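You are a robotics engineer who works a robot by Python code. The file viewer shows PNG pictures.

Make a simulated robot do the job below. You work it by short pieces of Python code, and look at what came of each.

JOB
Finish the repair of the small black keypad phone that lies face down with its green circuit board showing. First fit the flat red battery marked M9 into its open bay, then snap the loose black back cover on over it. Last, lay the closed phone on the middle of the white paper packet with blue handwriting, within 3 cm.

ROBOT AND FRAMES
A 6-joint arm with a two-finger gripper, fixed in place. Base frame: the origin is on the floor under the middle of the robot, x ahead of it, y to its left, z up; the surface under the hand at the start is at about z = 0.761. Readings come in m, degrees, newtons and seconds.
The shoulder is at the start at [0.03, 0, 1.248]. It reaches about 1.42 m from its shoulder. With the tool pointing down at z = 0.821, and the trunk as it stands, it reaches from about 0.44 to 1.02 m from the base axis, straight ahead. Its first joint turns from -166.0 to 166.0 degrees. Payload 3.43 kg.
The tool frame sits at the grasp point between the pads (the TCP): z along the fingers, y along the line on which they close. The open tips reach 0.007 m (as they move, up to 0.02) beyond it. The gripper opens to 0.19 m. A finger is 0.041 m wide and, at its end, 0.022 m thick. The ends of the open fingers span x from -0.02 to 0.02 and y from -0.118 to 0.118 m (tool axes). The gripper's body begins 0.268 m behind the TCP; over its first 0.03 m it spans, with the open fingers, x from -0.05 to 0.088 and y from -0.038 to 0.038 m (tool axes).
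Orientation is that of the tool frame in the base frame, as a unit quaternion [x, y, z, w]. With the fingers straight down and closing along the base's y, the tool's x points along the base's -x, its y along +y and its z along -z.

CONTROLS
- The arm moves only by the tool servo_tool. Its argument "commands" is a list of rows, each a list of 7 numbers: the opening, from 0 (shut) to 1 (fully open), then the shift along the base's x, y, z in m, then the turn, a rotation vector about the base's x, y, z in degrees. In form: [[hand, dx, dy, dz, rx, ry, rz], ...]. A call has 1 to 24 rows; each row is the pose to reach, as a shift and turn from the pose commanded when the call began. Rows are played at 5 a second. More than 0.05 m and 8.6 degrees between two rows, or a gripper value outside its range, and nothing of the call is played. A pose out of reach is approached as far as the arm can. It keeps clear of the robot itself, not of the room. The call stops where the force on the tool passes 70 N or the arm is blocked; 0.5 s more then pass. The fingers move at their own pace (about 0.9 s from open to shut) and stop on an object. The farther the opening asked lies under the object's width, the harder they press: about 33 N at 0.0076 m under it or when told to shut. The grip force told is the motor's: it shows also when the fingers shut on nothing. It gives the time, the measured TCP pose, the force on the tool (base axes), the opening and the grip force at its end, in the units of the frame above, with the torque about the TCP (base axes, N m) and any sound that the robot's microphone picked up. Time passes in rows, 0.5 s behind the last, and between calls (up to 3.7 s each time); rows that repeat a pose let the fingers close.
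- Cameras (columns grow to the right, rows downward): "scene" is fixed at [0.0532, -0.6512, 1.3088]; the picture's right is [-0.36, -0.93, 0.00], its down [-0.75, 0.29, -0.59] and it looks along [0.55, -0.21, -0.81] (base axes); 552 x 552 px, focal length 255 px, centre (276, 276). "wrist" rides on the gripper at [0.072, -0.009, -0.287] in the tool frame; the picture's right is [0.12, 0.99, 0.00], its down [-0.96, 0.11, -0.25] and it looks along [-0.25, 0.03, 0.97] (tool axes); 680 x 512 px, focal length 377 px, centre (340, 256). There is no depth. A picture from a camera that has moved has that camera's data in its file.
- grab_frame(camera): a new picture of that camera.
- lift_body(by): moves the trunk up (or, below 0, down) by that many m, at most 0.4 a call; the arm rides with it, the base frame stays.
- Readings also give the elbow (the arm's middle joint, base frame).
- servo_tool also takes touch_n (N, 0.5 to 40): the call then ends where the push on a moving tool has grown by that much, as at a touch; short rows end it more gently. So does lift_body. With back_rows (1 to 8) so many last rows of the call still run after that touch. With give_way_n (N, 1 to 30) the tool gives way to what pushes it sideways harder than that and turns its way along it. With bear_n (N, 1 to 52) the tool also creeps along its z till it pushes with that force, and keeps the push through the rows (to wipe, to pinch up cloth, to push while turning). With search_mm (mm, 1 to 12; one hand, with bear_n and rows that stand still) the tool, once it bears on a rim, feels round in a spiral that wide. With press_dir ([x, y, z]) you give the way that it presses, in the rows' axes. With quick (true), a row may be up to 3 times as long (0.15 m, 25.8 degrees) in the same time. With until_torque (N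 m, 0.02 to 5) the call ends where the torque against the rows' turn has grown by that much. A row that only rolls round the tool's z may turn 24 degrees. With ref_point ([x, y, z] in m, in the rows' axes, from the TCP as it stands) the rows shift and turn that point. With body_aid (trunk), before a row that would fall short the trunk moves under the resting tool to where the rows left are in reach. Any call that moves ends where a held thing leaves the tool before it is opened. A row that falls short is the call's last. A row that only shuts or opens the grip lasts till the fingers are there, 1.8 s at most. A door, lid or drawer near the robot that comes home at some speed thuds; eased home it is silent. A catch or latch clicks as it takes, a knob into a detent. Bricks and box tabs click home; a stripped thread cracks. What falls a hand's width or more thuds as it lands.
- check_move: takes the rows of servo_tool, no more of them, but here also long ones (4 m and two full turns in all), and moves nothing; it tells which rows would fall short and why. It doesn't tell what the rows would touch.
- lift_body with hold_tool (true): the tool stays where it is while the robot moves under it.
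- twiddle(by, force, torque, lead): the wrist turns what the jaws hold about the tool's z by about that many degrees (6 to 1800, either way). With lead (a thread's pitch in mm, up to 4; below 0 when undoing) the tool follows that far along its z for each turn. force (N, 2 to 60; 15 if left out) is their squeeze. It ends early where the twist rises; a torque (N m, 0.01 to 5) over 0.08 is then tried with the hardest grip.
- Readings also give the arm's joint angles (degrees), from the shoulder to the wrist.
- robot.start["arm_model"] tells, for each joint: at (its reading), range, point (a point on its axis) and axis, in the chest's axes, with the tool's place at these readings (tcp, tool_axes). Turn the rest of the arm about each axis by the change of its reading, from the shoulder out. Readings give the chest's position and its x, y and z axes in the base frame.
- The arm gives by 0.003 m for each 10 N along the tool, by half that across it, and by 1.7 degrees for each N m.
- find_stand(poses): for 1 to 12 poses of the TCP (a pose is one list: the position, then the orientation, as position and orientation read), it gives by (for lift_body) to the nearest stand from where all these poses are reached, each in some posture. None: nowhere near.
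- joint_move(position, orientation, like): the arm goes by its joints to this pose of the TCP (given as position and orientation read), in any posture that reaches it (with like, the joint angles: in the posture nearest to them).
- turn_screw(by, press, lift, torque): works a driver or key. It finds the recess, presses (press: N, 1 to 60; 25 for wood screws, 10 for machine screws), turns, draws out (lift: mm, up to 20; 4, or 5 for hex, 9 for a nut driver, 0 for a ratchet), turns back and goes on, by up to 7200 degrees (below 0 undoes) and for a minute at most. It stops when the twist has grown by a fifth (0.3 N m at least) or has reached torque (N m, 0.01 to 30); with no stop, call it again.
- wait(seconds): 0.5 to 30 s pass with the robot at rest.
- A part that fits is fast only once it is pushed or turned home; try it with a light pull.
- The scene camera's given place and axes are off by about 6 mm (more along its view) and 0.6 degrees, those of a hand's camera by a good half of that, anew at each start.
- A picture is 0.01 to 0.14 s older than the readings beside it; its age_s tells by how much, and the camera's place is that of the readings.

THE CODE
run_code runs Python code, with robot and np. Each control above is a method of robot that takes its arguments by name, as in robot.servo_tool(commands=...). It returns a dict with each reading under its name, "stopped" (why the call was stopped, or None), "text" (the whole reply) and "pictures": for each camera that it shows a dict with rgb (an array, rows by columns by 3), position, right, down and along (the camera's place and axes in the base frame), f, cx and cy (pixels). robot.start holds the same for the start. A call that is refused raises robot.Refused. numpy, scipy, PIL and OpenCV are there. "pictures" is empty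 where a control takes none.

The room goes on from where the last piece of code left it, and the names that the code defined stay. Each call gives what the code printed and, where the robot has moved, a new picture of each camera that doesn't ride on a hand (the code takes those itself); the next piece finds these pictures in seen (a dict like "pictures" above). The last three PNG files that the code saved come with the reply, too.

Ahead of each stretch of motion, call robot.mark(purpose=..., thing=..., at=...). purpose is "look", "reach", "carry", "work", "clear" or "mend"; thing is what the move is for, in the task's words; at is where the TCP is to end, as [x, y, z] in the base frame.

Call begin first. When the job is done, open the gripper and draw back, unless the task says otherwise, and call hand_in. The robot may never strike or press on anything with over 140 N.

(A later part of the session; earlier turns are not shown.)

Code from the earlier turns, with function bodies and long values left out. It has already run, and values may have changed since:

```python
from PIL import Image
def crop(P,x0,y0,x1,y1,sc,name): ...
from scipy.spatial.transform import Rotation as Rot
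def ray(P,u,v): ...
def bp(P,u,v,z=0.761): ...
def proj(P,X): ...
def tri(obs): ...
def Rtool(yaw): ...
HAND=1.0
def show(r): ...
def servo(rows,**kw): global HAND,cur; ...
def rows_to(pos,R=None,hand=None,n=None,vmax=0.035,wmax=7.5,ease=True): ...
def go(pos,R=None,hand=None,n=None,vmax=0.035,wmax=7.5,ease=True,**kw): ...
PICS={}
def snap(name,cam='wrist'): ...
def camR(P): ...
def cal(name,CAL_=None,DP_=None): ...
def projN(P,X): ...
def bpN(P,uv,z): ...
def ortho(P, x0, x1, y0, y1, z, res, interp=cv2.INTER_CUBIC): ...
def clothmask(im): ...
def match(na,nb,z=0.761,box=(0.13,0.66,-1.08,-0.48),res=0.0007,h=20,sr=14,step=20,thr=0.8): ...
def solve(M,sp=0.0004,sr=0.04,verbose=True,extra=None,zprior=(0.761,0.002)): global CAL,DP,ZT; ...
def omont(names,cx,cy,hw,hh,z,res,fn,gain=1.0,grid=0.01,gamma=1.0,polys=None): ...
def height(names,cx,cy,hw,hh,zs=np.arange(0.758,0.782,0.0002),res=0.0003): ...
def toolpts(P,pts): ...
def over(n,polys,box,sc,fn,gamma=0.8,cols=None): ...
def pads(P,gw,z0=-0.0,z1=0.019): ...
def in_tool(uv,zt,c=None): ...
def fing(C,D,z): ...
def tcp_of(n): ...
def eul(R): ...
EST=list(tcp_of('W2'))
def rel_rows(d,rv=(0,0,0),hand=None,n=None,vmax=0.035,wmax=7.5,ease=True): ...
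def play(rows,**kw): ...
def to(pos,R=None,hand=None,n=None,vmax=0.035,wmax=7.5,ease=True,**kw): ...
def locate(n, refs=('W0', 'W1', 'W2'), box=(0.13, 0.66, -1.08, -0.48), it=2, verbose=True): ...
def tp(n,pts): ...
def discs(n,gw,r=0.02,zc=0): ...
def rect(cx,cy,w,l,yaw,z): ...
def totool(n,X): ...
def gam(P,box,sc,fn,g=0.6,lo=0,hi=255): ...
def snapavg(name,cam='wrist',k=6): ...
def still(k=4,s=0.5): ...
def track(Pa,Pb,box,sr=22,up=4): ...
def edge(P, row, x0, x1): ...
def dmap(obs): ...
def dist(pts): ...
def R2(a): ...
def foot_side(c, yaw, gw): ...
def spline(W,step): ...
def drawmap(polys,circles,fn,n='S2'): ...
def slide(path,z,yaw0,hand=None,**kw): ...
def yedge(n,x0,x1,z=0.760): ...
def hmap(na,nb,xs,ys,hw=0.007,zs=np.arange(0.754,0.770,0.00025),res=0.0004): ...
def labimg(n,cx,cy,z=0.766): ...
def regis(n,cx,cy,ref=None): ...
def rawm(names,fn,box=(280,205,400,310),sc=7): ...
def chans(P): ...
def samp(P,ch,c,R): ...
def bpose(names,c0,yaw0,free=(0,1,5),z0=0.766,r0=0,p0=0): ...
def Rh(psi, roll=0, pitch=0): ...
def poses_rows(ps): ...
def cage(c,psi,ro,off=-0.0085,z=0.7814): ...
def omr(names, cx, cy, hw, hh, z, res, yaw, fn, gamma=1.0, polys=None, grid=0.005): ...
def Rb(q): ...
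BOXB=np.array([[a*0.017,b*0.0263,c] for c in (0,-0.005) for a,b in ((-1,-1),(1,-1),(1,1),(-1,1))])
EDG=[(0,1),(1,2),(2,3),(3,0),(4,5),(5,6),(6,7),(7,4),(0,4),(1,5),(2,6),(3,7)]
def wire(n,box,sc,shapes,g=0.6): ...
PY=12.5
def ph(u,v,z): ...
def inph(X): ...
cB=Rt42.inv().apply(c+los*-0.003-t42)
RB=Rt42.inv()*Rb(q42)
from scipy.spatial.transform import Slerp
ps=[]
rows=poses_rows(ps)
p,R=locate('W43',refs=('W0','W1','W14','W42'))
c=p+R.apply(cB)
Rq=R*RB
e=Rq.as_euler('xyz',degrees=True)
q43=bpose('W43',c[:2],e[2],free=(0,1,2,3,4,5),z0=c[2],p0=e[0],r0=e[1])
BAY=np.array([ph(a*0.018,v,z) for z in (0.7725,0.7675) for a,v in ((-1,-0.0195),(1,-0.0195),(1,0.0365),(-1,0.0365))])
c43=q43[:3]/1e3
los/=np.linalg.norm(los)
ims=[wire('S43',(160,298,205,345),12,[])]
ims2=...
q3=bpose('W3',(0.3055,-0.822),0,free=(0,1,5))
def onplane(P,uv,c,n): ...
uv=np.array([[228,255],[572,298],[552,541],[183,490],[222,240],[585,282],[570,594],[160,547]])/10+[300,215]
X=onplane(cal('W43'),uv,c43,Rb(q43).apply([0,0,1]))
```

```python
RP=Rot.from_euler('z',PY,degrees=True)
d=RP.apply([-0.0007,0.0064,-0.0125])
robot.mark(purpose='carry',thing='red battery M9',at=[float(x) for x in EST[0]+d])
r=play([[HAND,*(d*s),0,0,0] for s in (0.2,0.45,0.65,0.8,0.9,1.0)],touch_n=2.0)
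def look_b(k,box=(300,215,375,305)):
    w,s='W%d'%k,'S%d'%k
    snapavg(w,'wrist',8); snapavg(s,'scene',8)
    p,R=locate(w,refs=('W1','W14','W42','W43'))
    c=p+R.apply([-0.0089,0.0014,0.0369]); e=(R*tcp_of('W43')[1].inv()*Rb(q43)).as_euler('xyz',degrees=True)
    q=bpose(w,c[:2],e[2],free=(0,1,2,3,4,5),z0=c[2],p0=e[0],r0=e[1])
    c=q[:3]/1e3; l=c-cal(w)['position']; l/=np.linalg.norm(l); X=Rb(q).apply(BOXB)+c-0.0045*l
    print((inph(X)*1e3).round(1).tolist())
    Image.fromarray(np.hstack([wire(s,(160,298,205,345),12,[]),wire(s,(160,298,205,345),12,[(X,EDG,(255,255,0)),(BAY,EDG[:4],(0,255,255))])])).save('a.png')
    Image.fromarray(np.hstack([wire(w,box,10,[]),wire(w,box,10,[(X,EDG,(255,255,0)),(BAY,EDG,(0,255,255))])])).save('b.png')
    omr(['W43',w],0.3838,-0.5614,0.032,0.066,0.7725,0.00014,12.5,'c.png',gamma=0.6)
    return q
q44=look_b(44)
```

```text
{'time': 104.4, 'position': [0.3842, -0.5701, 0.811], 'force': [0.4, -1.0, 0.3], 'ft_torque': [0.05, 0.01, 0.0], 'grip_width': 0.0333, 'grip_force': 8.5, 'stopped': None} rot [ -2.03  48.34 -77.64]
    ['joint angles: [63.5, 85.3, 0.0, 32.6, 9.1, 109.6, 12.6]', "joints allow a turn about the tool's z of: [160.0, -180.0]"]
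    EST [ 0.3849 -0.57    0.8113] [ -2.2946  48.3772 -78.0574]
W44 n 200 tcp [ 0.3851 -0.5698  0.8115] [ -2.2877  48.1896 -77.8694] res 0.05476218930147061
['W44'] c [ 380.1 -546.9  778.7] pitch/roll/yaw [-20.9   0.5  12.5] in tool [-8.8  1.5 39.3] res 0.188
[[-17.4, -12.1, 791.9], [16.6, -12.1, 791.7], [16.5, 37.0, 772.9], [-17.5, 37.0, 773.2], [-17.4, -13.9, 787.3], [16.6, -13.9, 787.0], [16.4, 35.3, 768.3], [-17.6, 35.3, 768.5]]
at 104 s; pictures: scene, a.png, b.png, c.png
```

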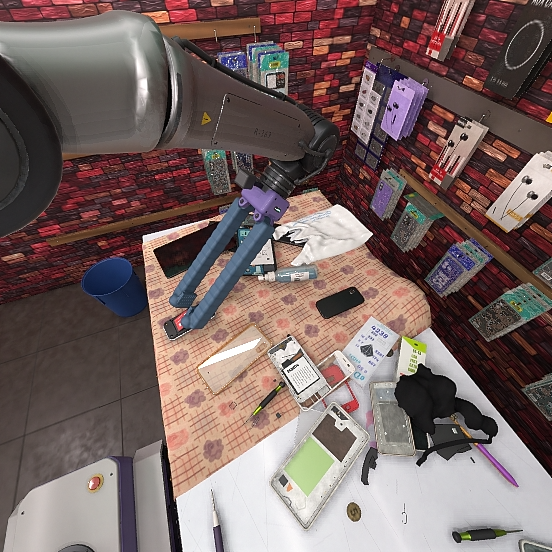

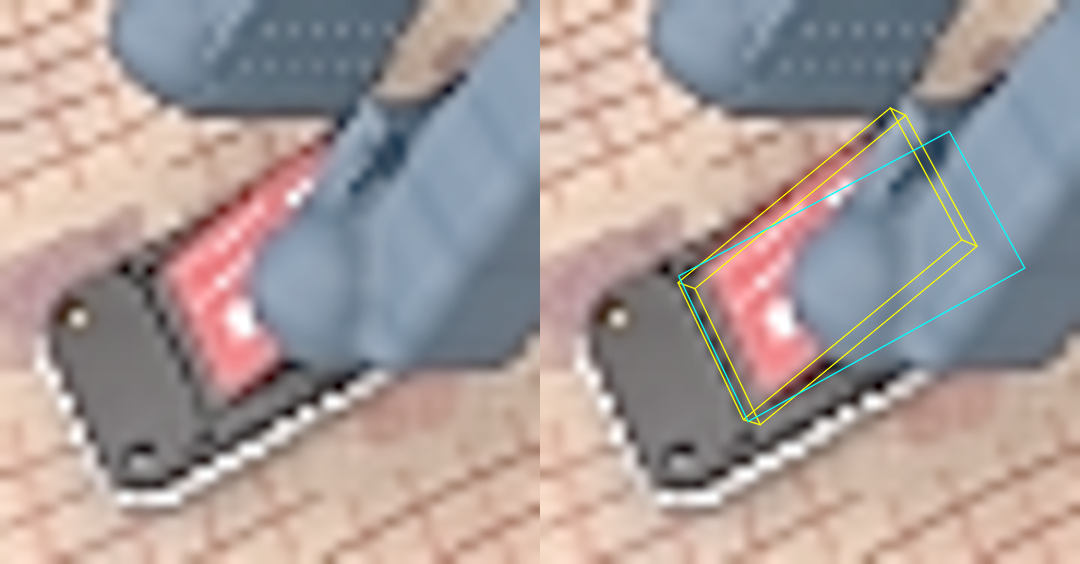

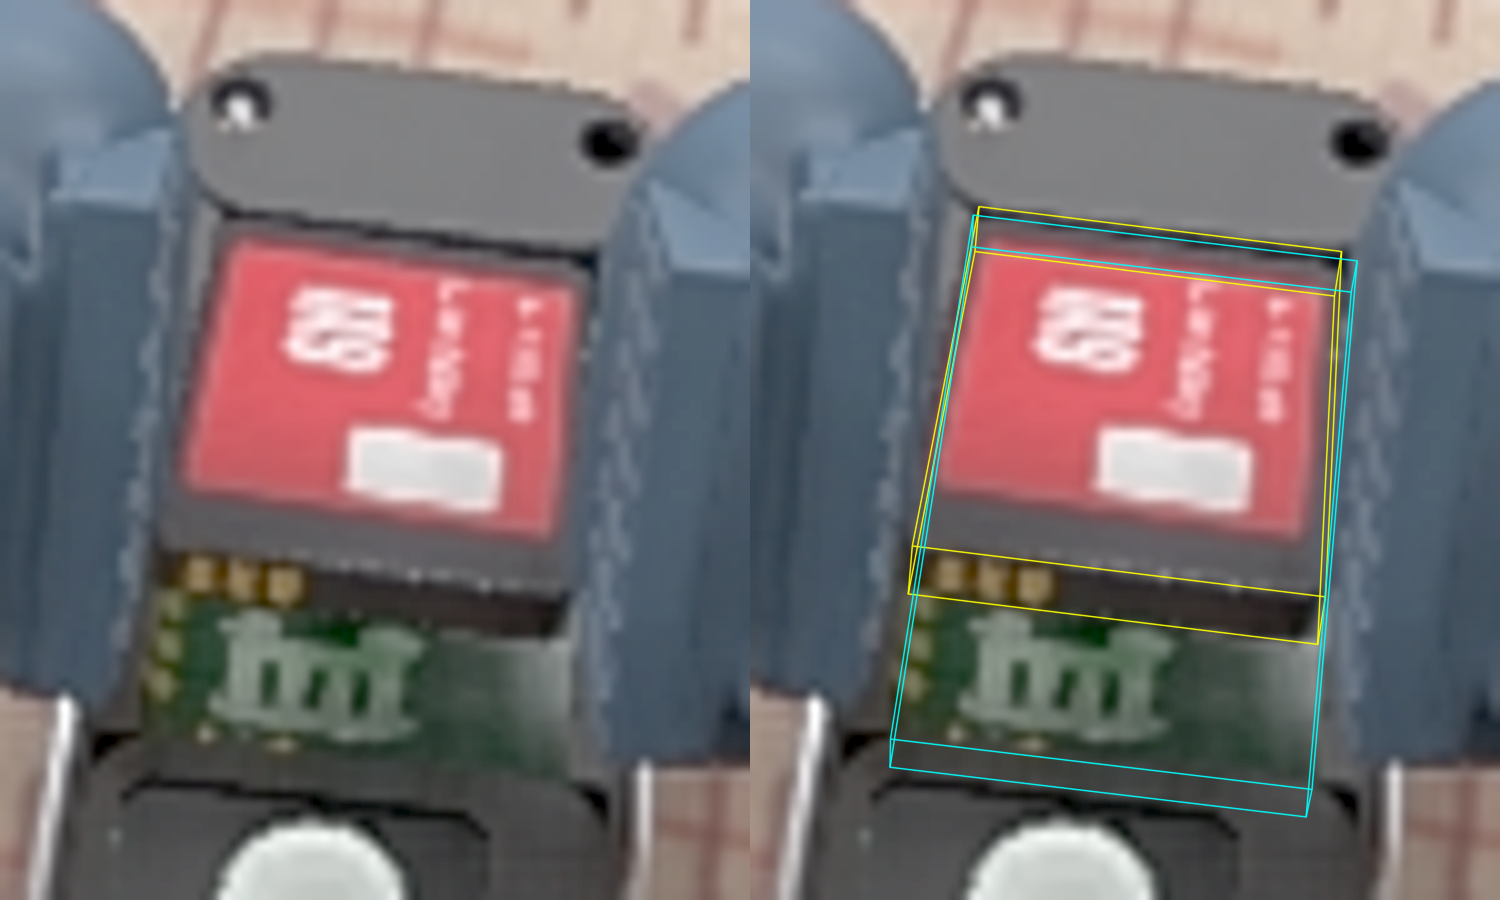

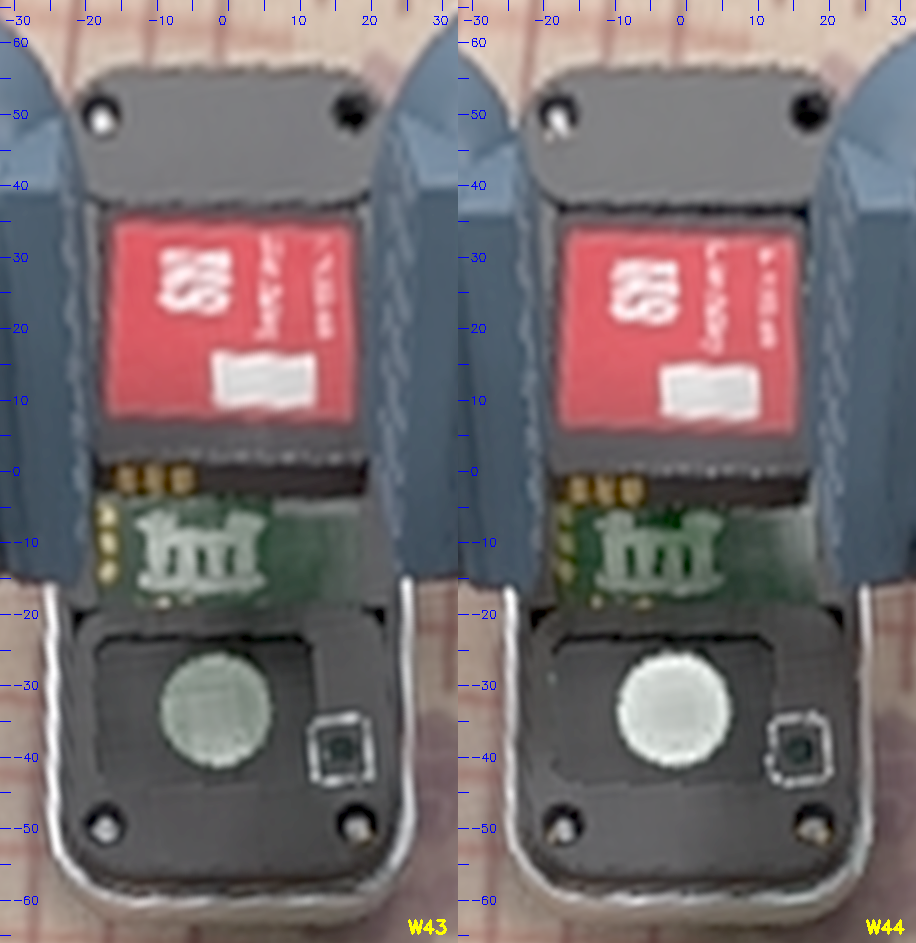

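```python
d=RP.apply([0.0007,-0.0002,-0.006])
robot.mark(purpose='carry',thing='red battery M9',at=[float(x) for x in EST[0]+d])
r=play([[HAND,*(d*s),0,0,0] for s in (0.2,0.4,0.6,0.8,1.0)],touch_n=4.0)
q43s=q43.copy()
def look_b(k,q0,box=(300,215,375,305)):
    w,s='W%d'%k,'S%d'%k
    snapavg(w,'wrist',8); snapavg(s,'scene',8)
    p,R=locate(w,refs=('W1','W14','W42','W43'))
    q=bpose(w,q0[:2]/1e3,q0[5],free=(0,1,2,3,4,5),z0=q0[2]/1e3,p0=q0[3],r0=q0[4])
    c=q[:3]/1e3; l=c-cal(w)['position']; l/=np.linalg.norm(l); X=Rb(q).apply(BOXB)+c-0.0045*l
    print((inph(X)*1e3).round(1).tolist())
    Image.fromarray(np.hstack([wire(s,(160,298,205,345),12,[]),wire(s,(160,298,205,345),12,[(X,EDG,(255,255,0)),(BAY,EDG[:4],(0,255,255))])])).save('a.png')
    Image.fromarray(np.hstack([wire(w,box,10,[]),wire(w,box,10,[(X,EDG,(255,255,0)),(BAY,EDG,(0,255,255))])])).save('b.png')
    omr(['W44',w],0.3838,-0.5614,0.032,0.066,0.7725,0.00014,12.5,'c.png',gamma=0.6)
    return q
q45=look_b(45,q44+np.array([0.5,0.8,-3,6.5,0,0]))
```

```text
{'time': 105.9, 'position': [0.386, -0.5716, 0.8038], 'force': [-0.3, 0.2, -0.1], 'ft_torque': [0.04, 0.02, 0.02], 'grip_width': 0.0326, 'grip_force': 7.8, 'stopped': None} rot [ -2.2   48.25 -77.82]
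    ['joint angles: [63.5, 86.0, 0.0, 31.8, 9.2, 109.8, 12.7]', "joints allow a turn about the tool's z of: [160.0, -180.0]"]
    EST [ 0.3856 -0.5701  0.8053] [ -2.2946  48.3772 -78.0574]
W45 n 199 tcp [ 0.3855 -0.5697  0.8053] [ -2.3226  48.1814 -77.8954] res 0.059179896271177375
['W45'] c [ 380.3 -545.6  775.3] pitch/roll/yaw [-13.    0.5  12.2] in tool [-5.9  1.6 38.3] res 0.158
[[-17.0, -11.9, 785.1], [17.0, -12.1, 784.8], [17.1, 39.2, 772.9], [-16.9, 39.3, 773.3], [-17.1, -13.1, 780.2], [16.9, -13.2, 779.9], [17.0, 38.0, 768.1], [-17.0, 38.2, 768.4]]
at 106 s; pictures: scene, a.png, b.png, c.png
```

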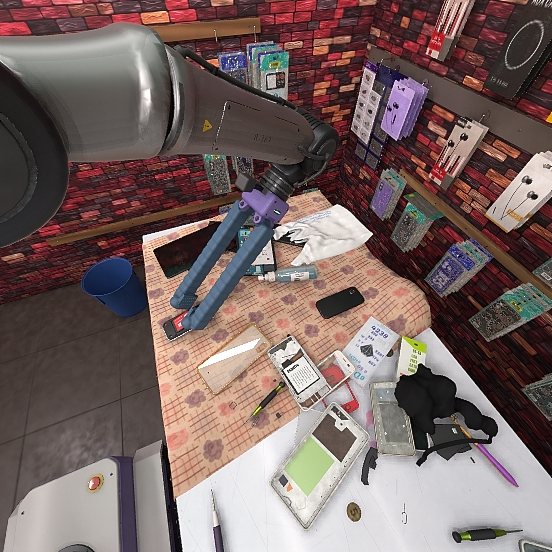

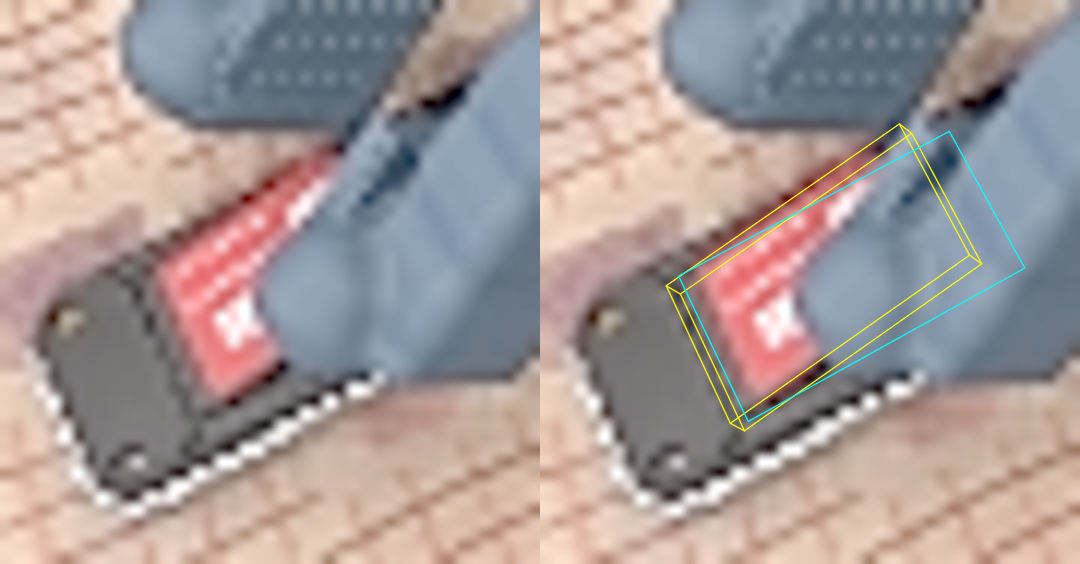

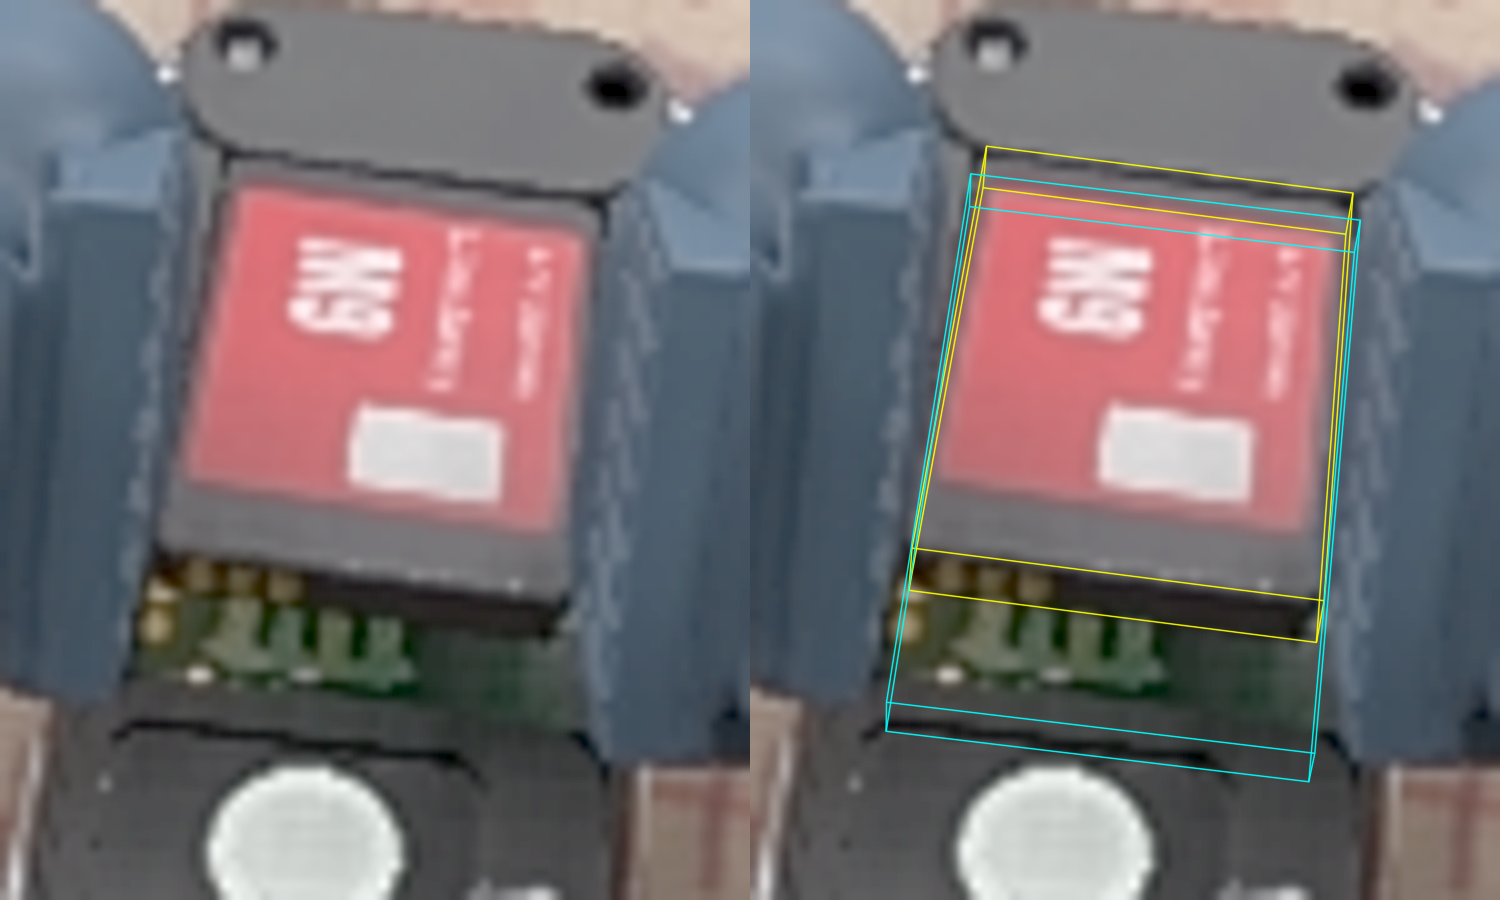

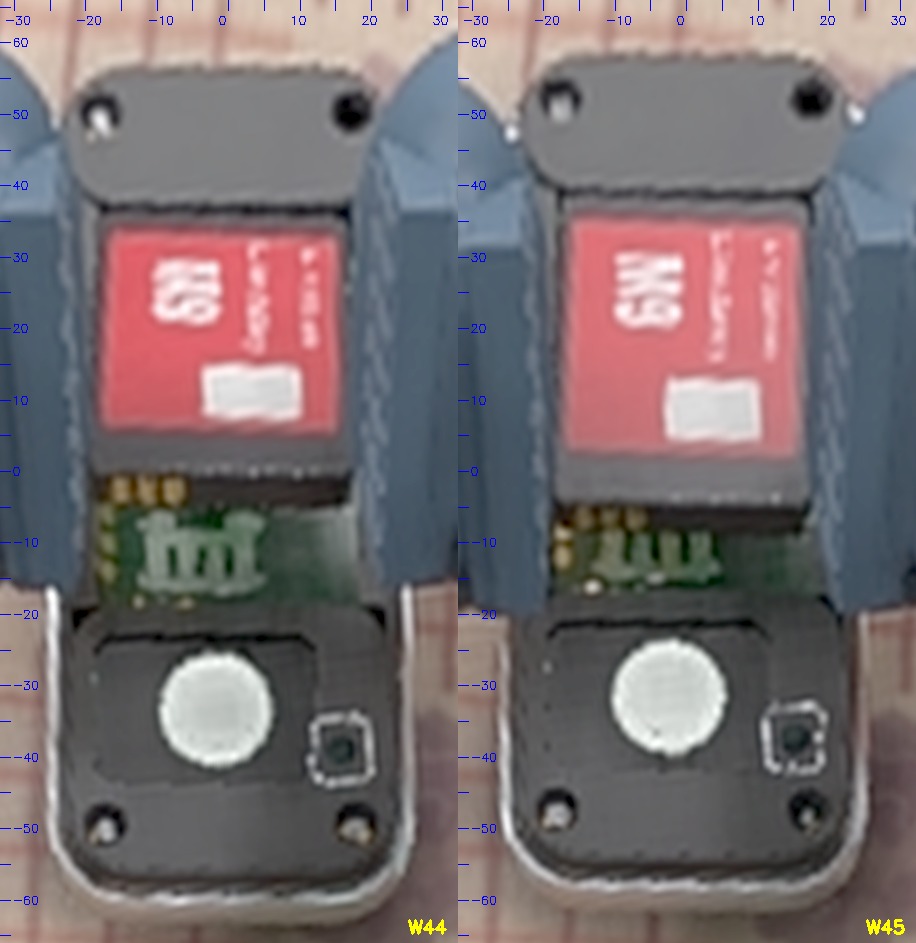

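```python
robot.mark(purpose='clear',thing='red battery M9',at=[float(x) for x in EST[0]])
r=play([[0.042/0.19,0,0,0,0,0,0]])
print(r['text'])
PH=ph(-0.0003,0.0019,0)[:2]
BAY=np.array([ph(a*0.018,v,z) for z in (0.7725,0.7675) for a,v in ((-1,-0.0195),(1,-0.0195),(1,0.0365),(-1,0.0365))])
q46=look_b(46,np.array([*(ph(0,0.010,0)[:2]*1e3),771,0,0,12.4]),box=(300,210,375,305))
```

```text
{'time': 106.5, 'position': [0.3857, -0.5713, 0.804], 'force': [0.1, -0.3, 0.8], 'ft_torque': [0.01, 0.0, 0.0], 'grip_width': 0.0415, 'grip_force': 0.1, 'stopped': None} rot [ -2.2   48.25 -77.82]
    ['mean force: [-0.07, -0.05, 0.03]', 'joint angles: [63.5, 85.9, 0.0, 31.9, 9.1, 109.7, 12.7]', "joints allow a turn about the tool's z of: [160.0, -180.0]"]
    EST [ 0.3856 -0.5701  0.8053] [ -2.2946  48.3772 -78.0574]
time: 106.5
position: [0.3857, -0.5713, 0.804]
orientation: [0.567, 0.715, 0.243, -0.329]
force: [0.1, -0.3, 0.8]
mean force: [-0.07, -0.05, 0.03]
ft_torque: [0.01, 0.0, 0.0]
grip_width: 0.0415
grip_force: 0.1
joint angles: [63.5, 85.9, 0.0, 31.9, 9.1, 109.7, 12.7]
elbow: [0.283, -0.5129, 1.2457]
joints allow a turn about the tool's z of: [160.0, -180.0]
trunk travel left (down, up): [-0.225, 0.215]
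chest position: [0.0005, -0.0001, 1.2462]
chest axes: [[1.0, 0.0, -0.0006], [0.0, 1.0, 0.0002], [0.0006, -0.0002, 1.0]]
W46 n 194 tcp [ 0.3852 -0.5695  0.8052] [ -2.3859  48.2297 -77.9425] res 0.057160856039704035
['W46'] c [ 380.8 -546.8  771.2] pitch/roll/yaw [-1.6 -0.5 12.6] in tool [-9.9  2.1 39.8] res 0.128
[[-16.4, -15.9, 775.5], [17.6, -15.8, 775.8], [17.5, 36.8, 774.3], [-16.5, 36.7, 774.0], [-16.3, -16.0, 770.5], [17.7, -15.9, 770.8], [17.6, 36.6, 769.3], [-16.4, 36.6, 769.0]]
at 107 s; pictures: scene, a.png, b.png, c.png
```

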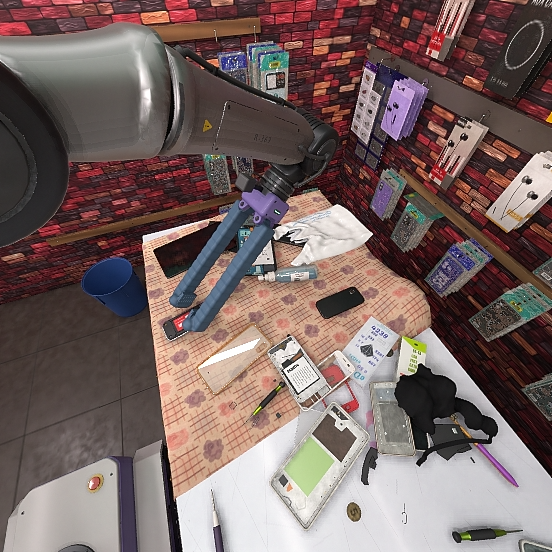

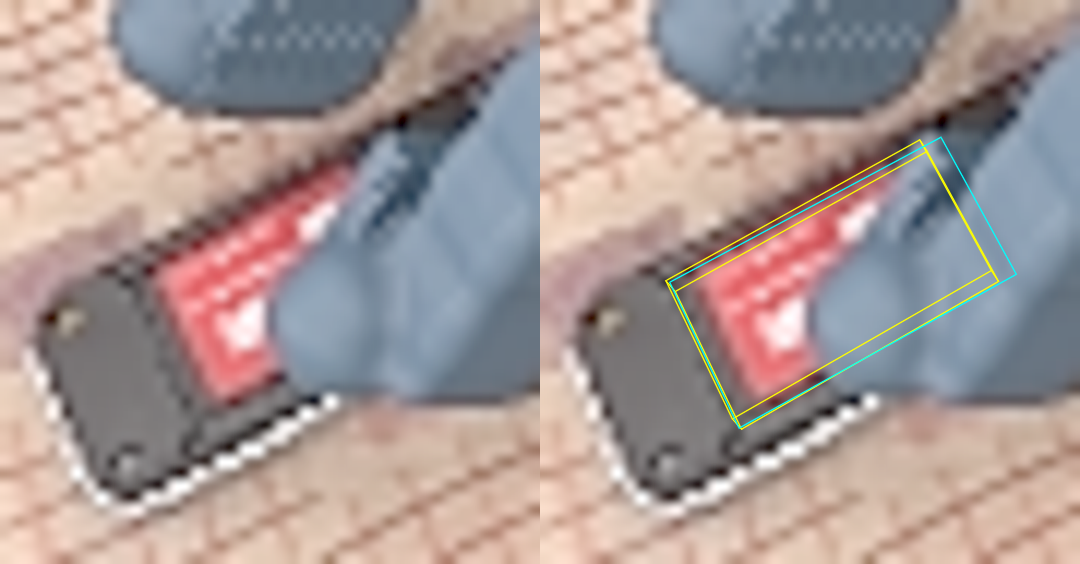

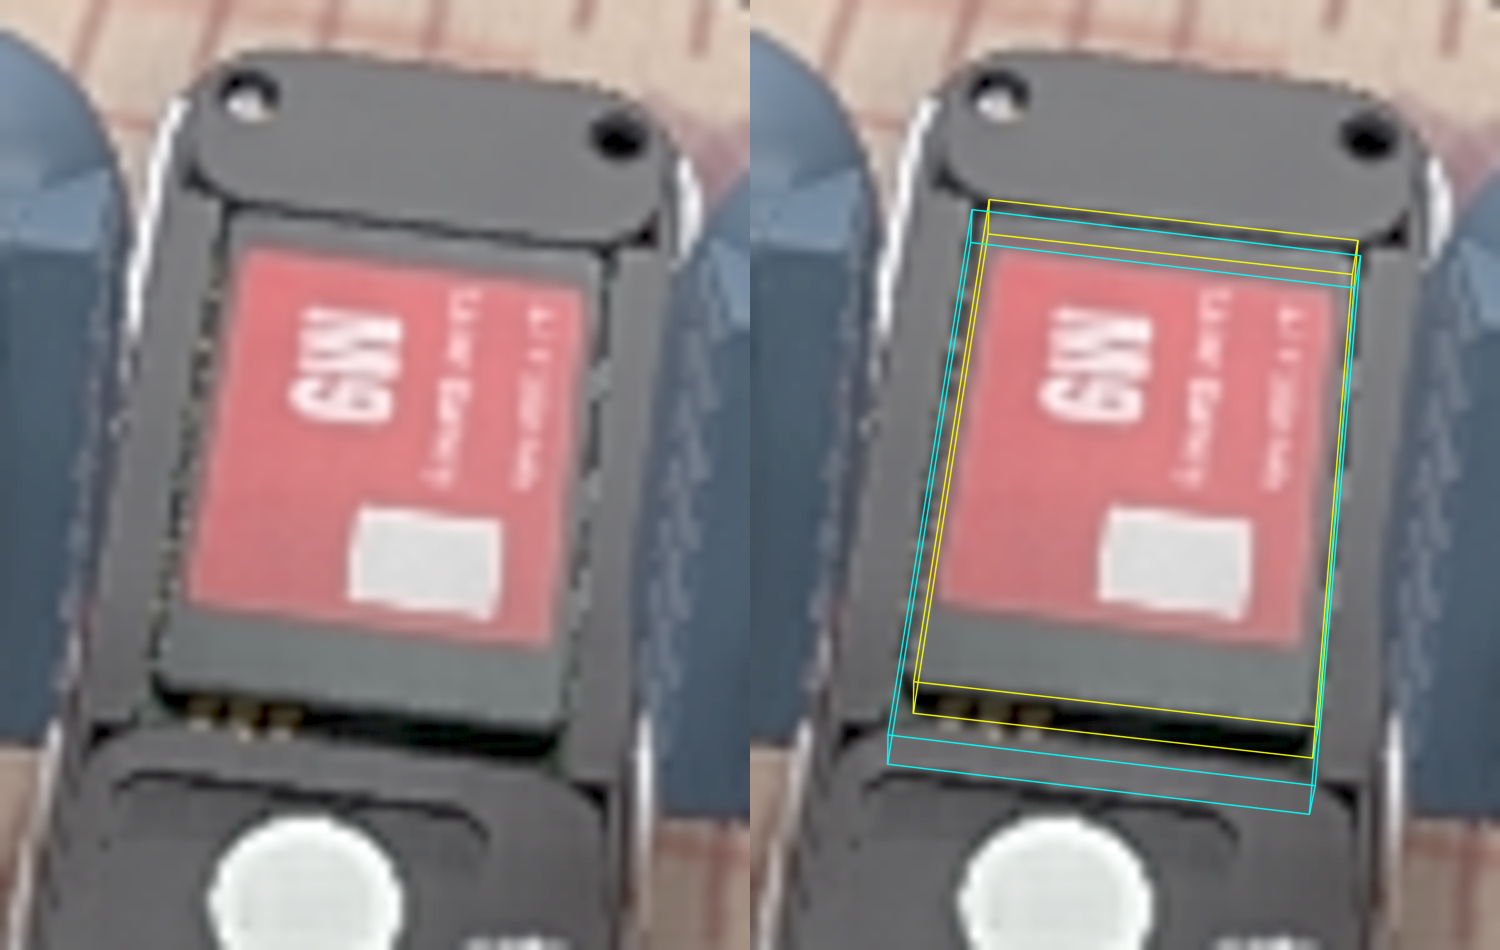

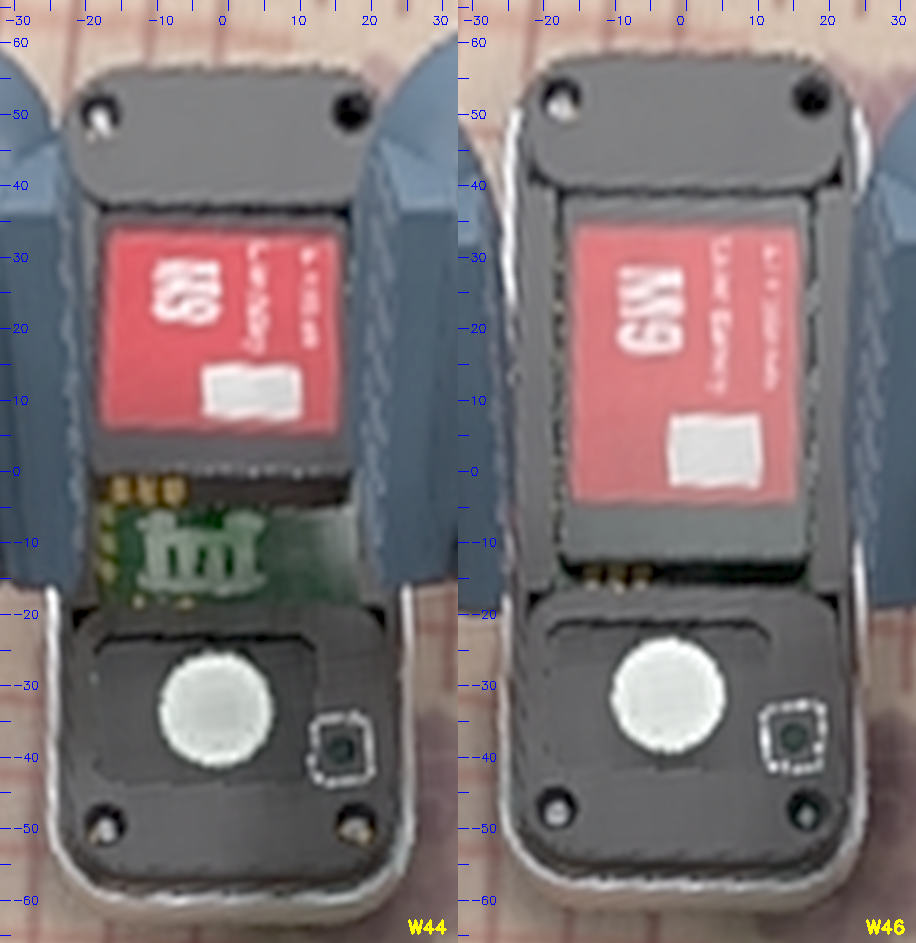

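```python
tgt=ph(0,0.008,0.7985); R1=Rh(PY)
robot.mark(purpose='work',thing='red battery M9',at=[float(tgt[0]),float(tgt[1]),0.792])
sl=Slerp([0,1],Rot.concatenate([EST[1],R1])); p0=EST[0].copy(); ps=[];N=10;h0=HAND
for i in range(1,N+1):
    t=i/N; s=0.3*t+0.7*(3*t*t-2*t**3)
    ps.append((h0+(0.002/0.19-h0)*min(1,max(0,(t-0.1)/0.7)),p0+(tgt-p0)*s+np.array([0,0,0.008*np.sin(np.pi*t)]),sl(s)))
r=play(poses_rows(ps))
r=play([[HAND,0,0,-z/1000,0,0,0] for z in (2,3.5,5,6,7,8,9,10,11,12)],touch_n=14)
print(r['text'])
```

```text
{'time': 109.4, 'position': [0.38, -0.5536, 0.7984], 'force': [-0.2, 0.3, -0.1], 'ft_torque': [0.0, 0.02, -0.01], 'grip_width': 0.0001, 'grip_force': 29.5, 'stopped': None} rot [ -0.14   0.18 -77.5 ]
    ['joint angles: [57.6, 47.8, 0.0, 110.1, -0.2, 22.2, 20.0]', "joints allow a turn about the tool's z of: [150.0, -190.0]"]
    EST [ 0.3814 -0.5518  0.7985] [  0.   -0.  -77.5]
{'time': 112.1, 'position': [0.3815, -0.5529, 0.7921], 'force': [-0.3, -0.3, 2.8], 'ft_torque': [0.02, -0.03, -0.04], 'grip_width': 0.0001, 'grip_force': 27.5, 'stopped': "stopped in row 10: the force on the tool changed by as much as was asked; the commanded pose now lies on the row's line, as far along as the tool got"} rot [ -0.16   0.02 -77.5 ]
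    ['joint angles: [57.6, 48.4, 0.0, 110.1, -0.2, 21.7, 20.0]', "joints allow a turn about the tool's z of: [150.0, -190.0]", "stopped in row 10: the force on the tool changed by as much as was asked; the commanded pose now lies on the row's line, as far along as the tool got"]
    EST [ 0.3815 -0.5529  0.7921] [ -0.1611   0.0176 -77.4986]
time: 112.1
position: [0.3815, -0.5529, 0.7921]
orientation: [0.626, 0.78, -0.001, -0.001]
force: [-0.3, -0.3, 2.8]
ft_torque: [0.02, -0.03, -0.04]
grip_width: 0.0001
grip_force: 27.5
joint angles: [57.6, 48.4, 0.0, 110.1, -0.2, 21.7, 20.0]
elbow: [0.2748, -0.3858, 1.5932]
joints allow a turn about the tool's z of: [150.0, -190.0]
trunk travel left (down, up): [-0.225, 0.215]
chest position: [0.0003, 0.0001, 1.2461]
chest axes: [[1.0, 0.0, -0.0004], [0.0, 1.0, 0.0001], [0.0004, -0.0001, 1.0]]
stopped in row 10: the force on the tool changed by as much as was asked; the commanded pose now lies on the row's line, as far along as the tool got
at 112 s; pictures: scene
```

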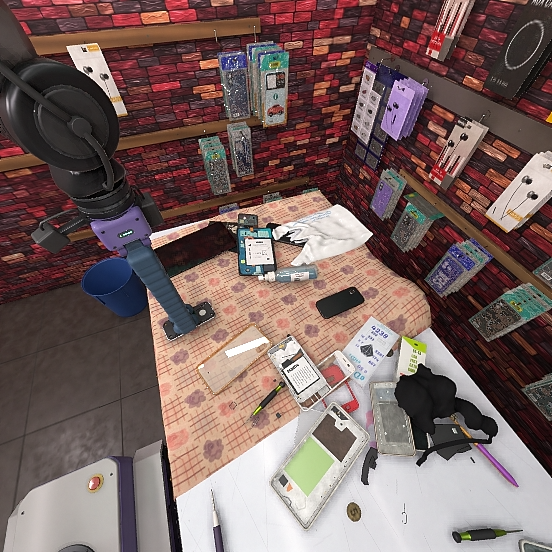

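```python
tgt=ph(0,-0.012,0.822)
robot.mark(purpose='clear',thing='red battery M9',at=[float(x) for x in tgt])
p0=EST[0].copy(); ps=[]
for s,sz,h in ((0,0.15,0),(0.08,0.4,0.012),(0.3,0.65,0.03),(0.65,0.87,0.05),(1,1,0.064)):
    ps.append((h/0.19,np.array([*(p0[:2]+(tgt[:2]-p0[:2])*s),p0[2]+(tgt[2]-p0[2])*sz]),Rh(PY)))
r=play(poses_rows(ps))
snapavg('W47','wrist',10); snapavg('S47','scene',10)
locate('W47',refs=('W1','W14','W42','W43'))
omr(['W1','W46','W47','S47'],PH[0],PH[1],0.032,0.066,0.7735,0.00014,PY,'c.png',gamma=0.6)
q47=bpose('W47',ph(0,0.010,0)[:2],12.5,free=(0,1,2,3,4,5),z0=0.7735)
q=bpose(['W47','W46'],ph(0,0.010,0)[:2],12.5,free=(0,1,2,3,4,5),z0=0.7735); print(inph(q[:3]/1e3))
gam(PICS['W47'],(280,175,400,315),8,'a.png',g=0.6)
```

```text
{'time': 113.5, 'position': [0.3825, -0.571, 0.8217], 'force': [-0.1, -0.6, 0.7], 'ft_torque': [0.0, 0.01, 0.0], 'grip_width': 0.0639, 'grip_force': 0.2, 'stopped': None} rot [  0.07  -0.09 -77.5 ]
    ['joint angles: [58.3, 46.7, 0.0, 107.8, 0.2, 25.5, 19.0]', "joints allow a turn about the tool's z of: [150.0, -190.0]"]
    EST [ 0.3857 -0.5713  0.822 ] [  0.    0.  -77.5]
W47 n 287 tcp [ 0.3838 -0.5701  0.8207] [ -0.0124   0.0058 -77.4832] res 0.046078271701882716
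['W47'] c [ 381.3 -548.9  777. ] pitch/roll/yaw [-0.9  4.3 12.4] in tool [21.2  2.2 43.7] res 0.133
['W47', 'W46'] c [ 381.4 -549.2  774.9] pitch/roll/yaw [-2.7 -0.5 12.5] in tool [20.9  2.3 45.9] res 0.133
[[0.0006 0.0105 0.7749]]
at 113 s; pictures: scene, c.png, a.png
```

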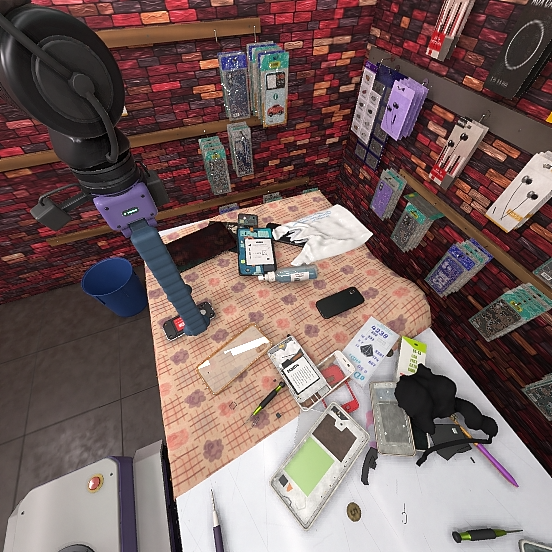

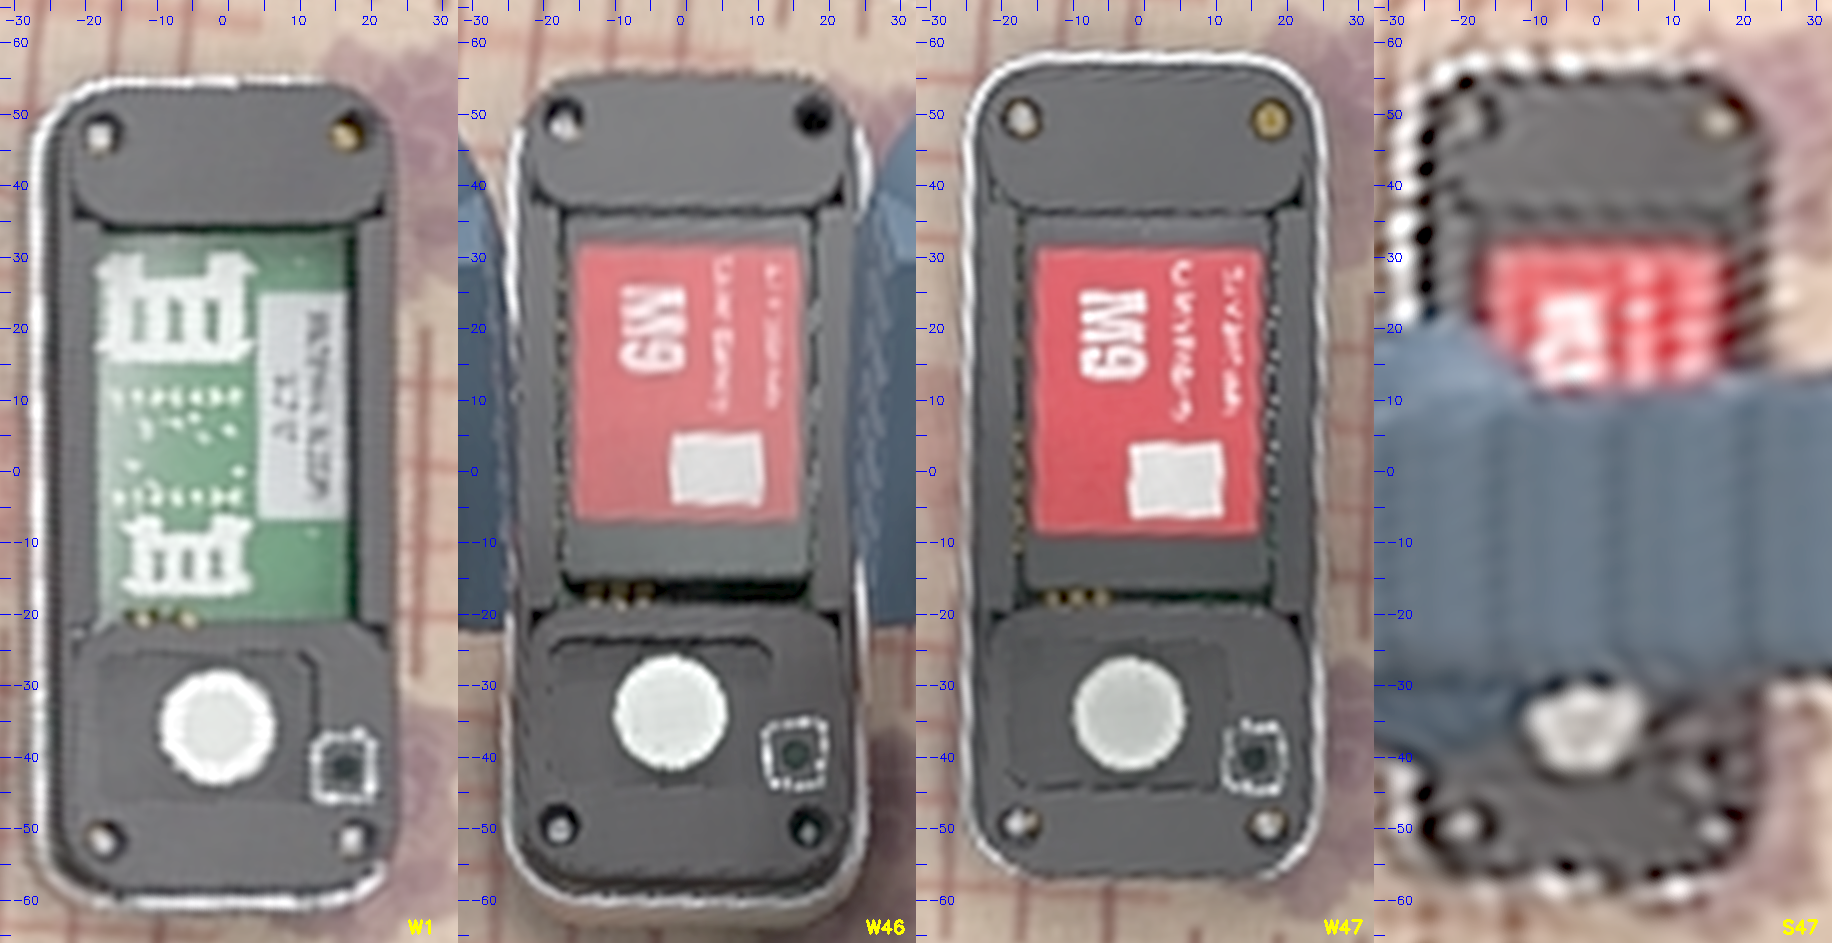

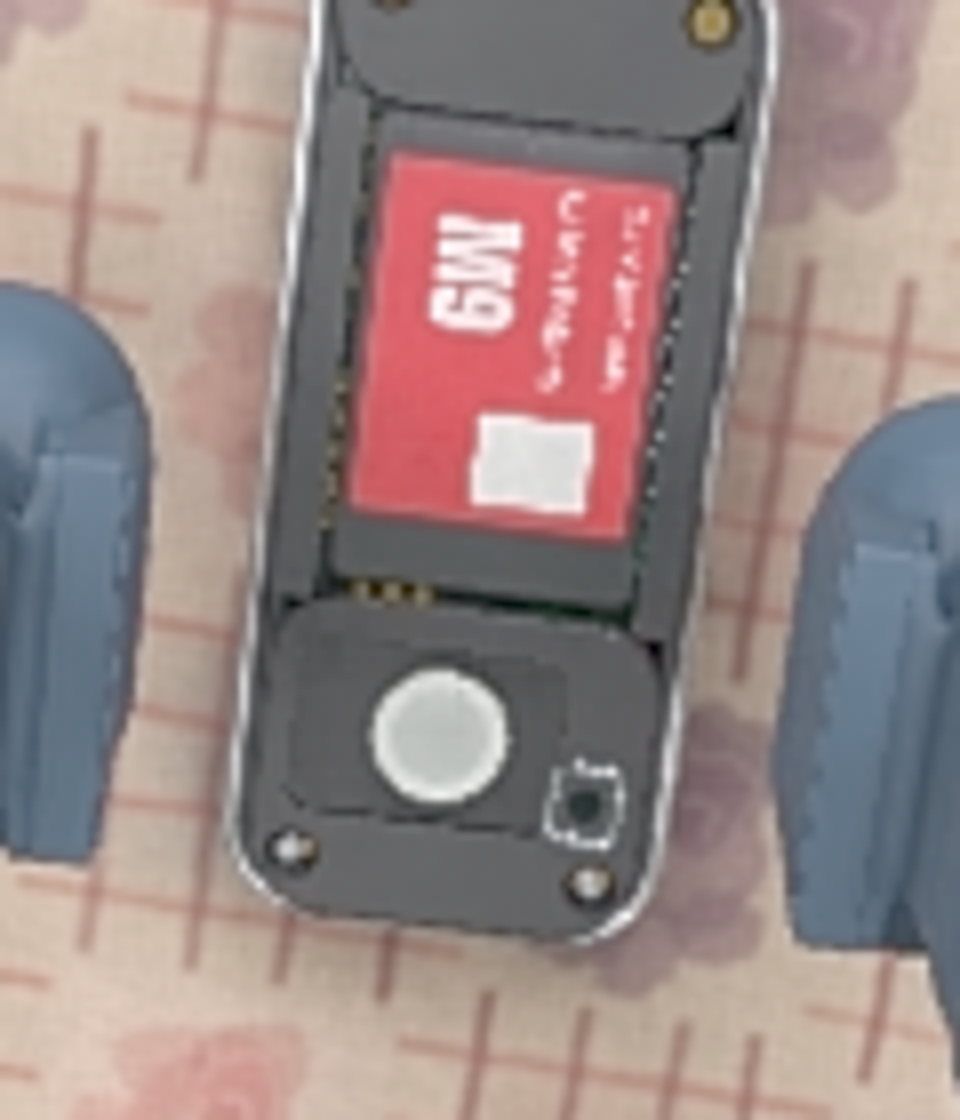

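```python
robot.mark(purpose='reach',thing='black back cover',at=[0.296,-0.911,0.781])
r=to([0.345,-0.715,0.850],Rh(8),hand=0.066/0.19,n=6)
snapavg('W48','wrist',10); snapavg('S48','scene',12)
locate('W48',refs=('W0','W1','W2','W47'))
omr(['W47','W48','S48'],PH[0],PH[1],0.032,0.066,0.7735,0.00014,PY,'c.png',gamma=0.6)
for nm in (['W47','W48'],['W47','S48'],['W47','W48','S48']):
    q=bpose(nm,ph(0,0.010,0)[:2],12.5,free=(0,1,2,3,4,5),z0=0.7735); print(inph(q[:3]/1e3))
Image.fromarray(PICS['W48']['rgb']).resize((1360,1024),Image.LANCZOS).save('a.png')
```

```text
{'time': 115.5, 'position': [0.3435, -0.7146, 0.8498], 'force': [0.4, -0.6, -0.1], 'ft_torque': [0.02, 0.01, -0.05], 'grip_width': 0.0655, 'grip_force': 0.1, 'stopped': None} rot [  0.17   0.15 -81.81]
    ['joint angles: [66.5, 51.2, 0.0, 89.3, 0.4, 39.5, 14.8]', "joints allow a turn about the tool's z of: [150.0, -180.0]"]
    EST [ 0.345 -0.715  0.85 ] [  0.   0. -82.]
W48 n 488 tcp [ 0.3439 -0.7139  0.8495] [  0.1799   0.2374 -81.6313] res 0.044718257563889134
['W47', 'W48'] c [ 381.6 -549.5  773.4] pitch/roll/yaw [-0.3  0.4 12.4] in tool [20.6  2.4 47.4] res 0.127
[[0.0007 0.0102 0.7734]]
['W47', 'S48'] c [ 381.6 -549.5  773.8] pitch/roll/yaw [ 0.3 -2.  12.5] in tool [20.7  2.3 47. ] res 0.226
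[[0.0007 0.0102 0.7738]]
['W47', 'W48', 'S48'] c [ 381.6 -549.5  773.6] pitch/roll/yaw [ 0.4 -1.  12.5] in tool [20.6  2.3 47.2] res 0.196
[[0.0007 0.0102 0.7736]]
at 116 s; pictures: scene, c.png, a.png
```

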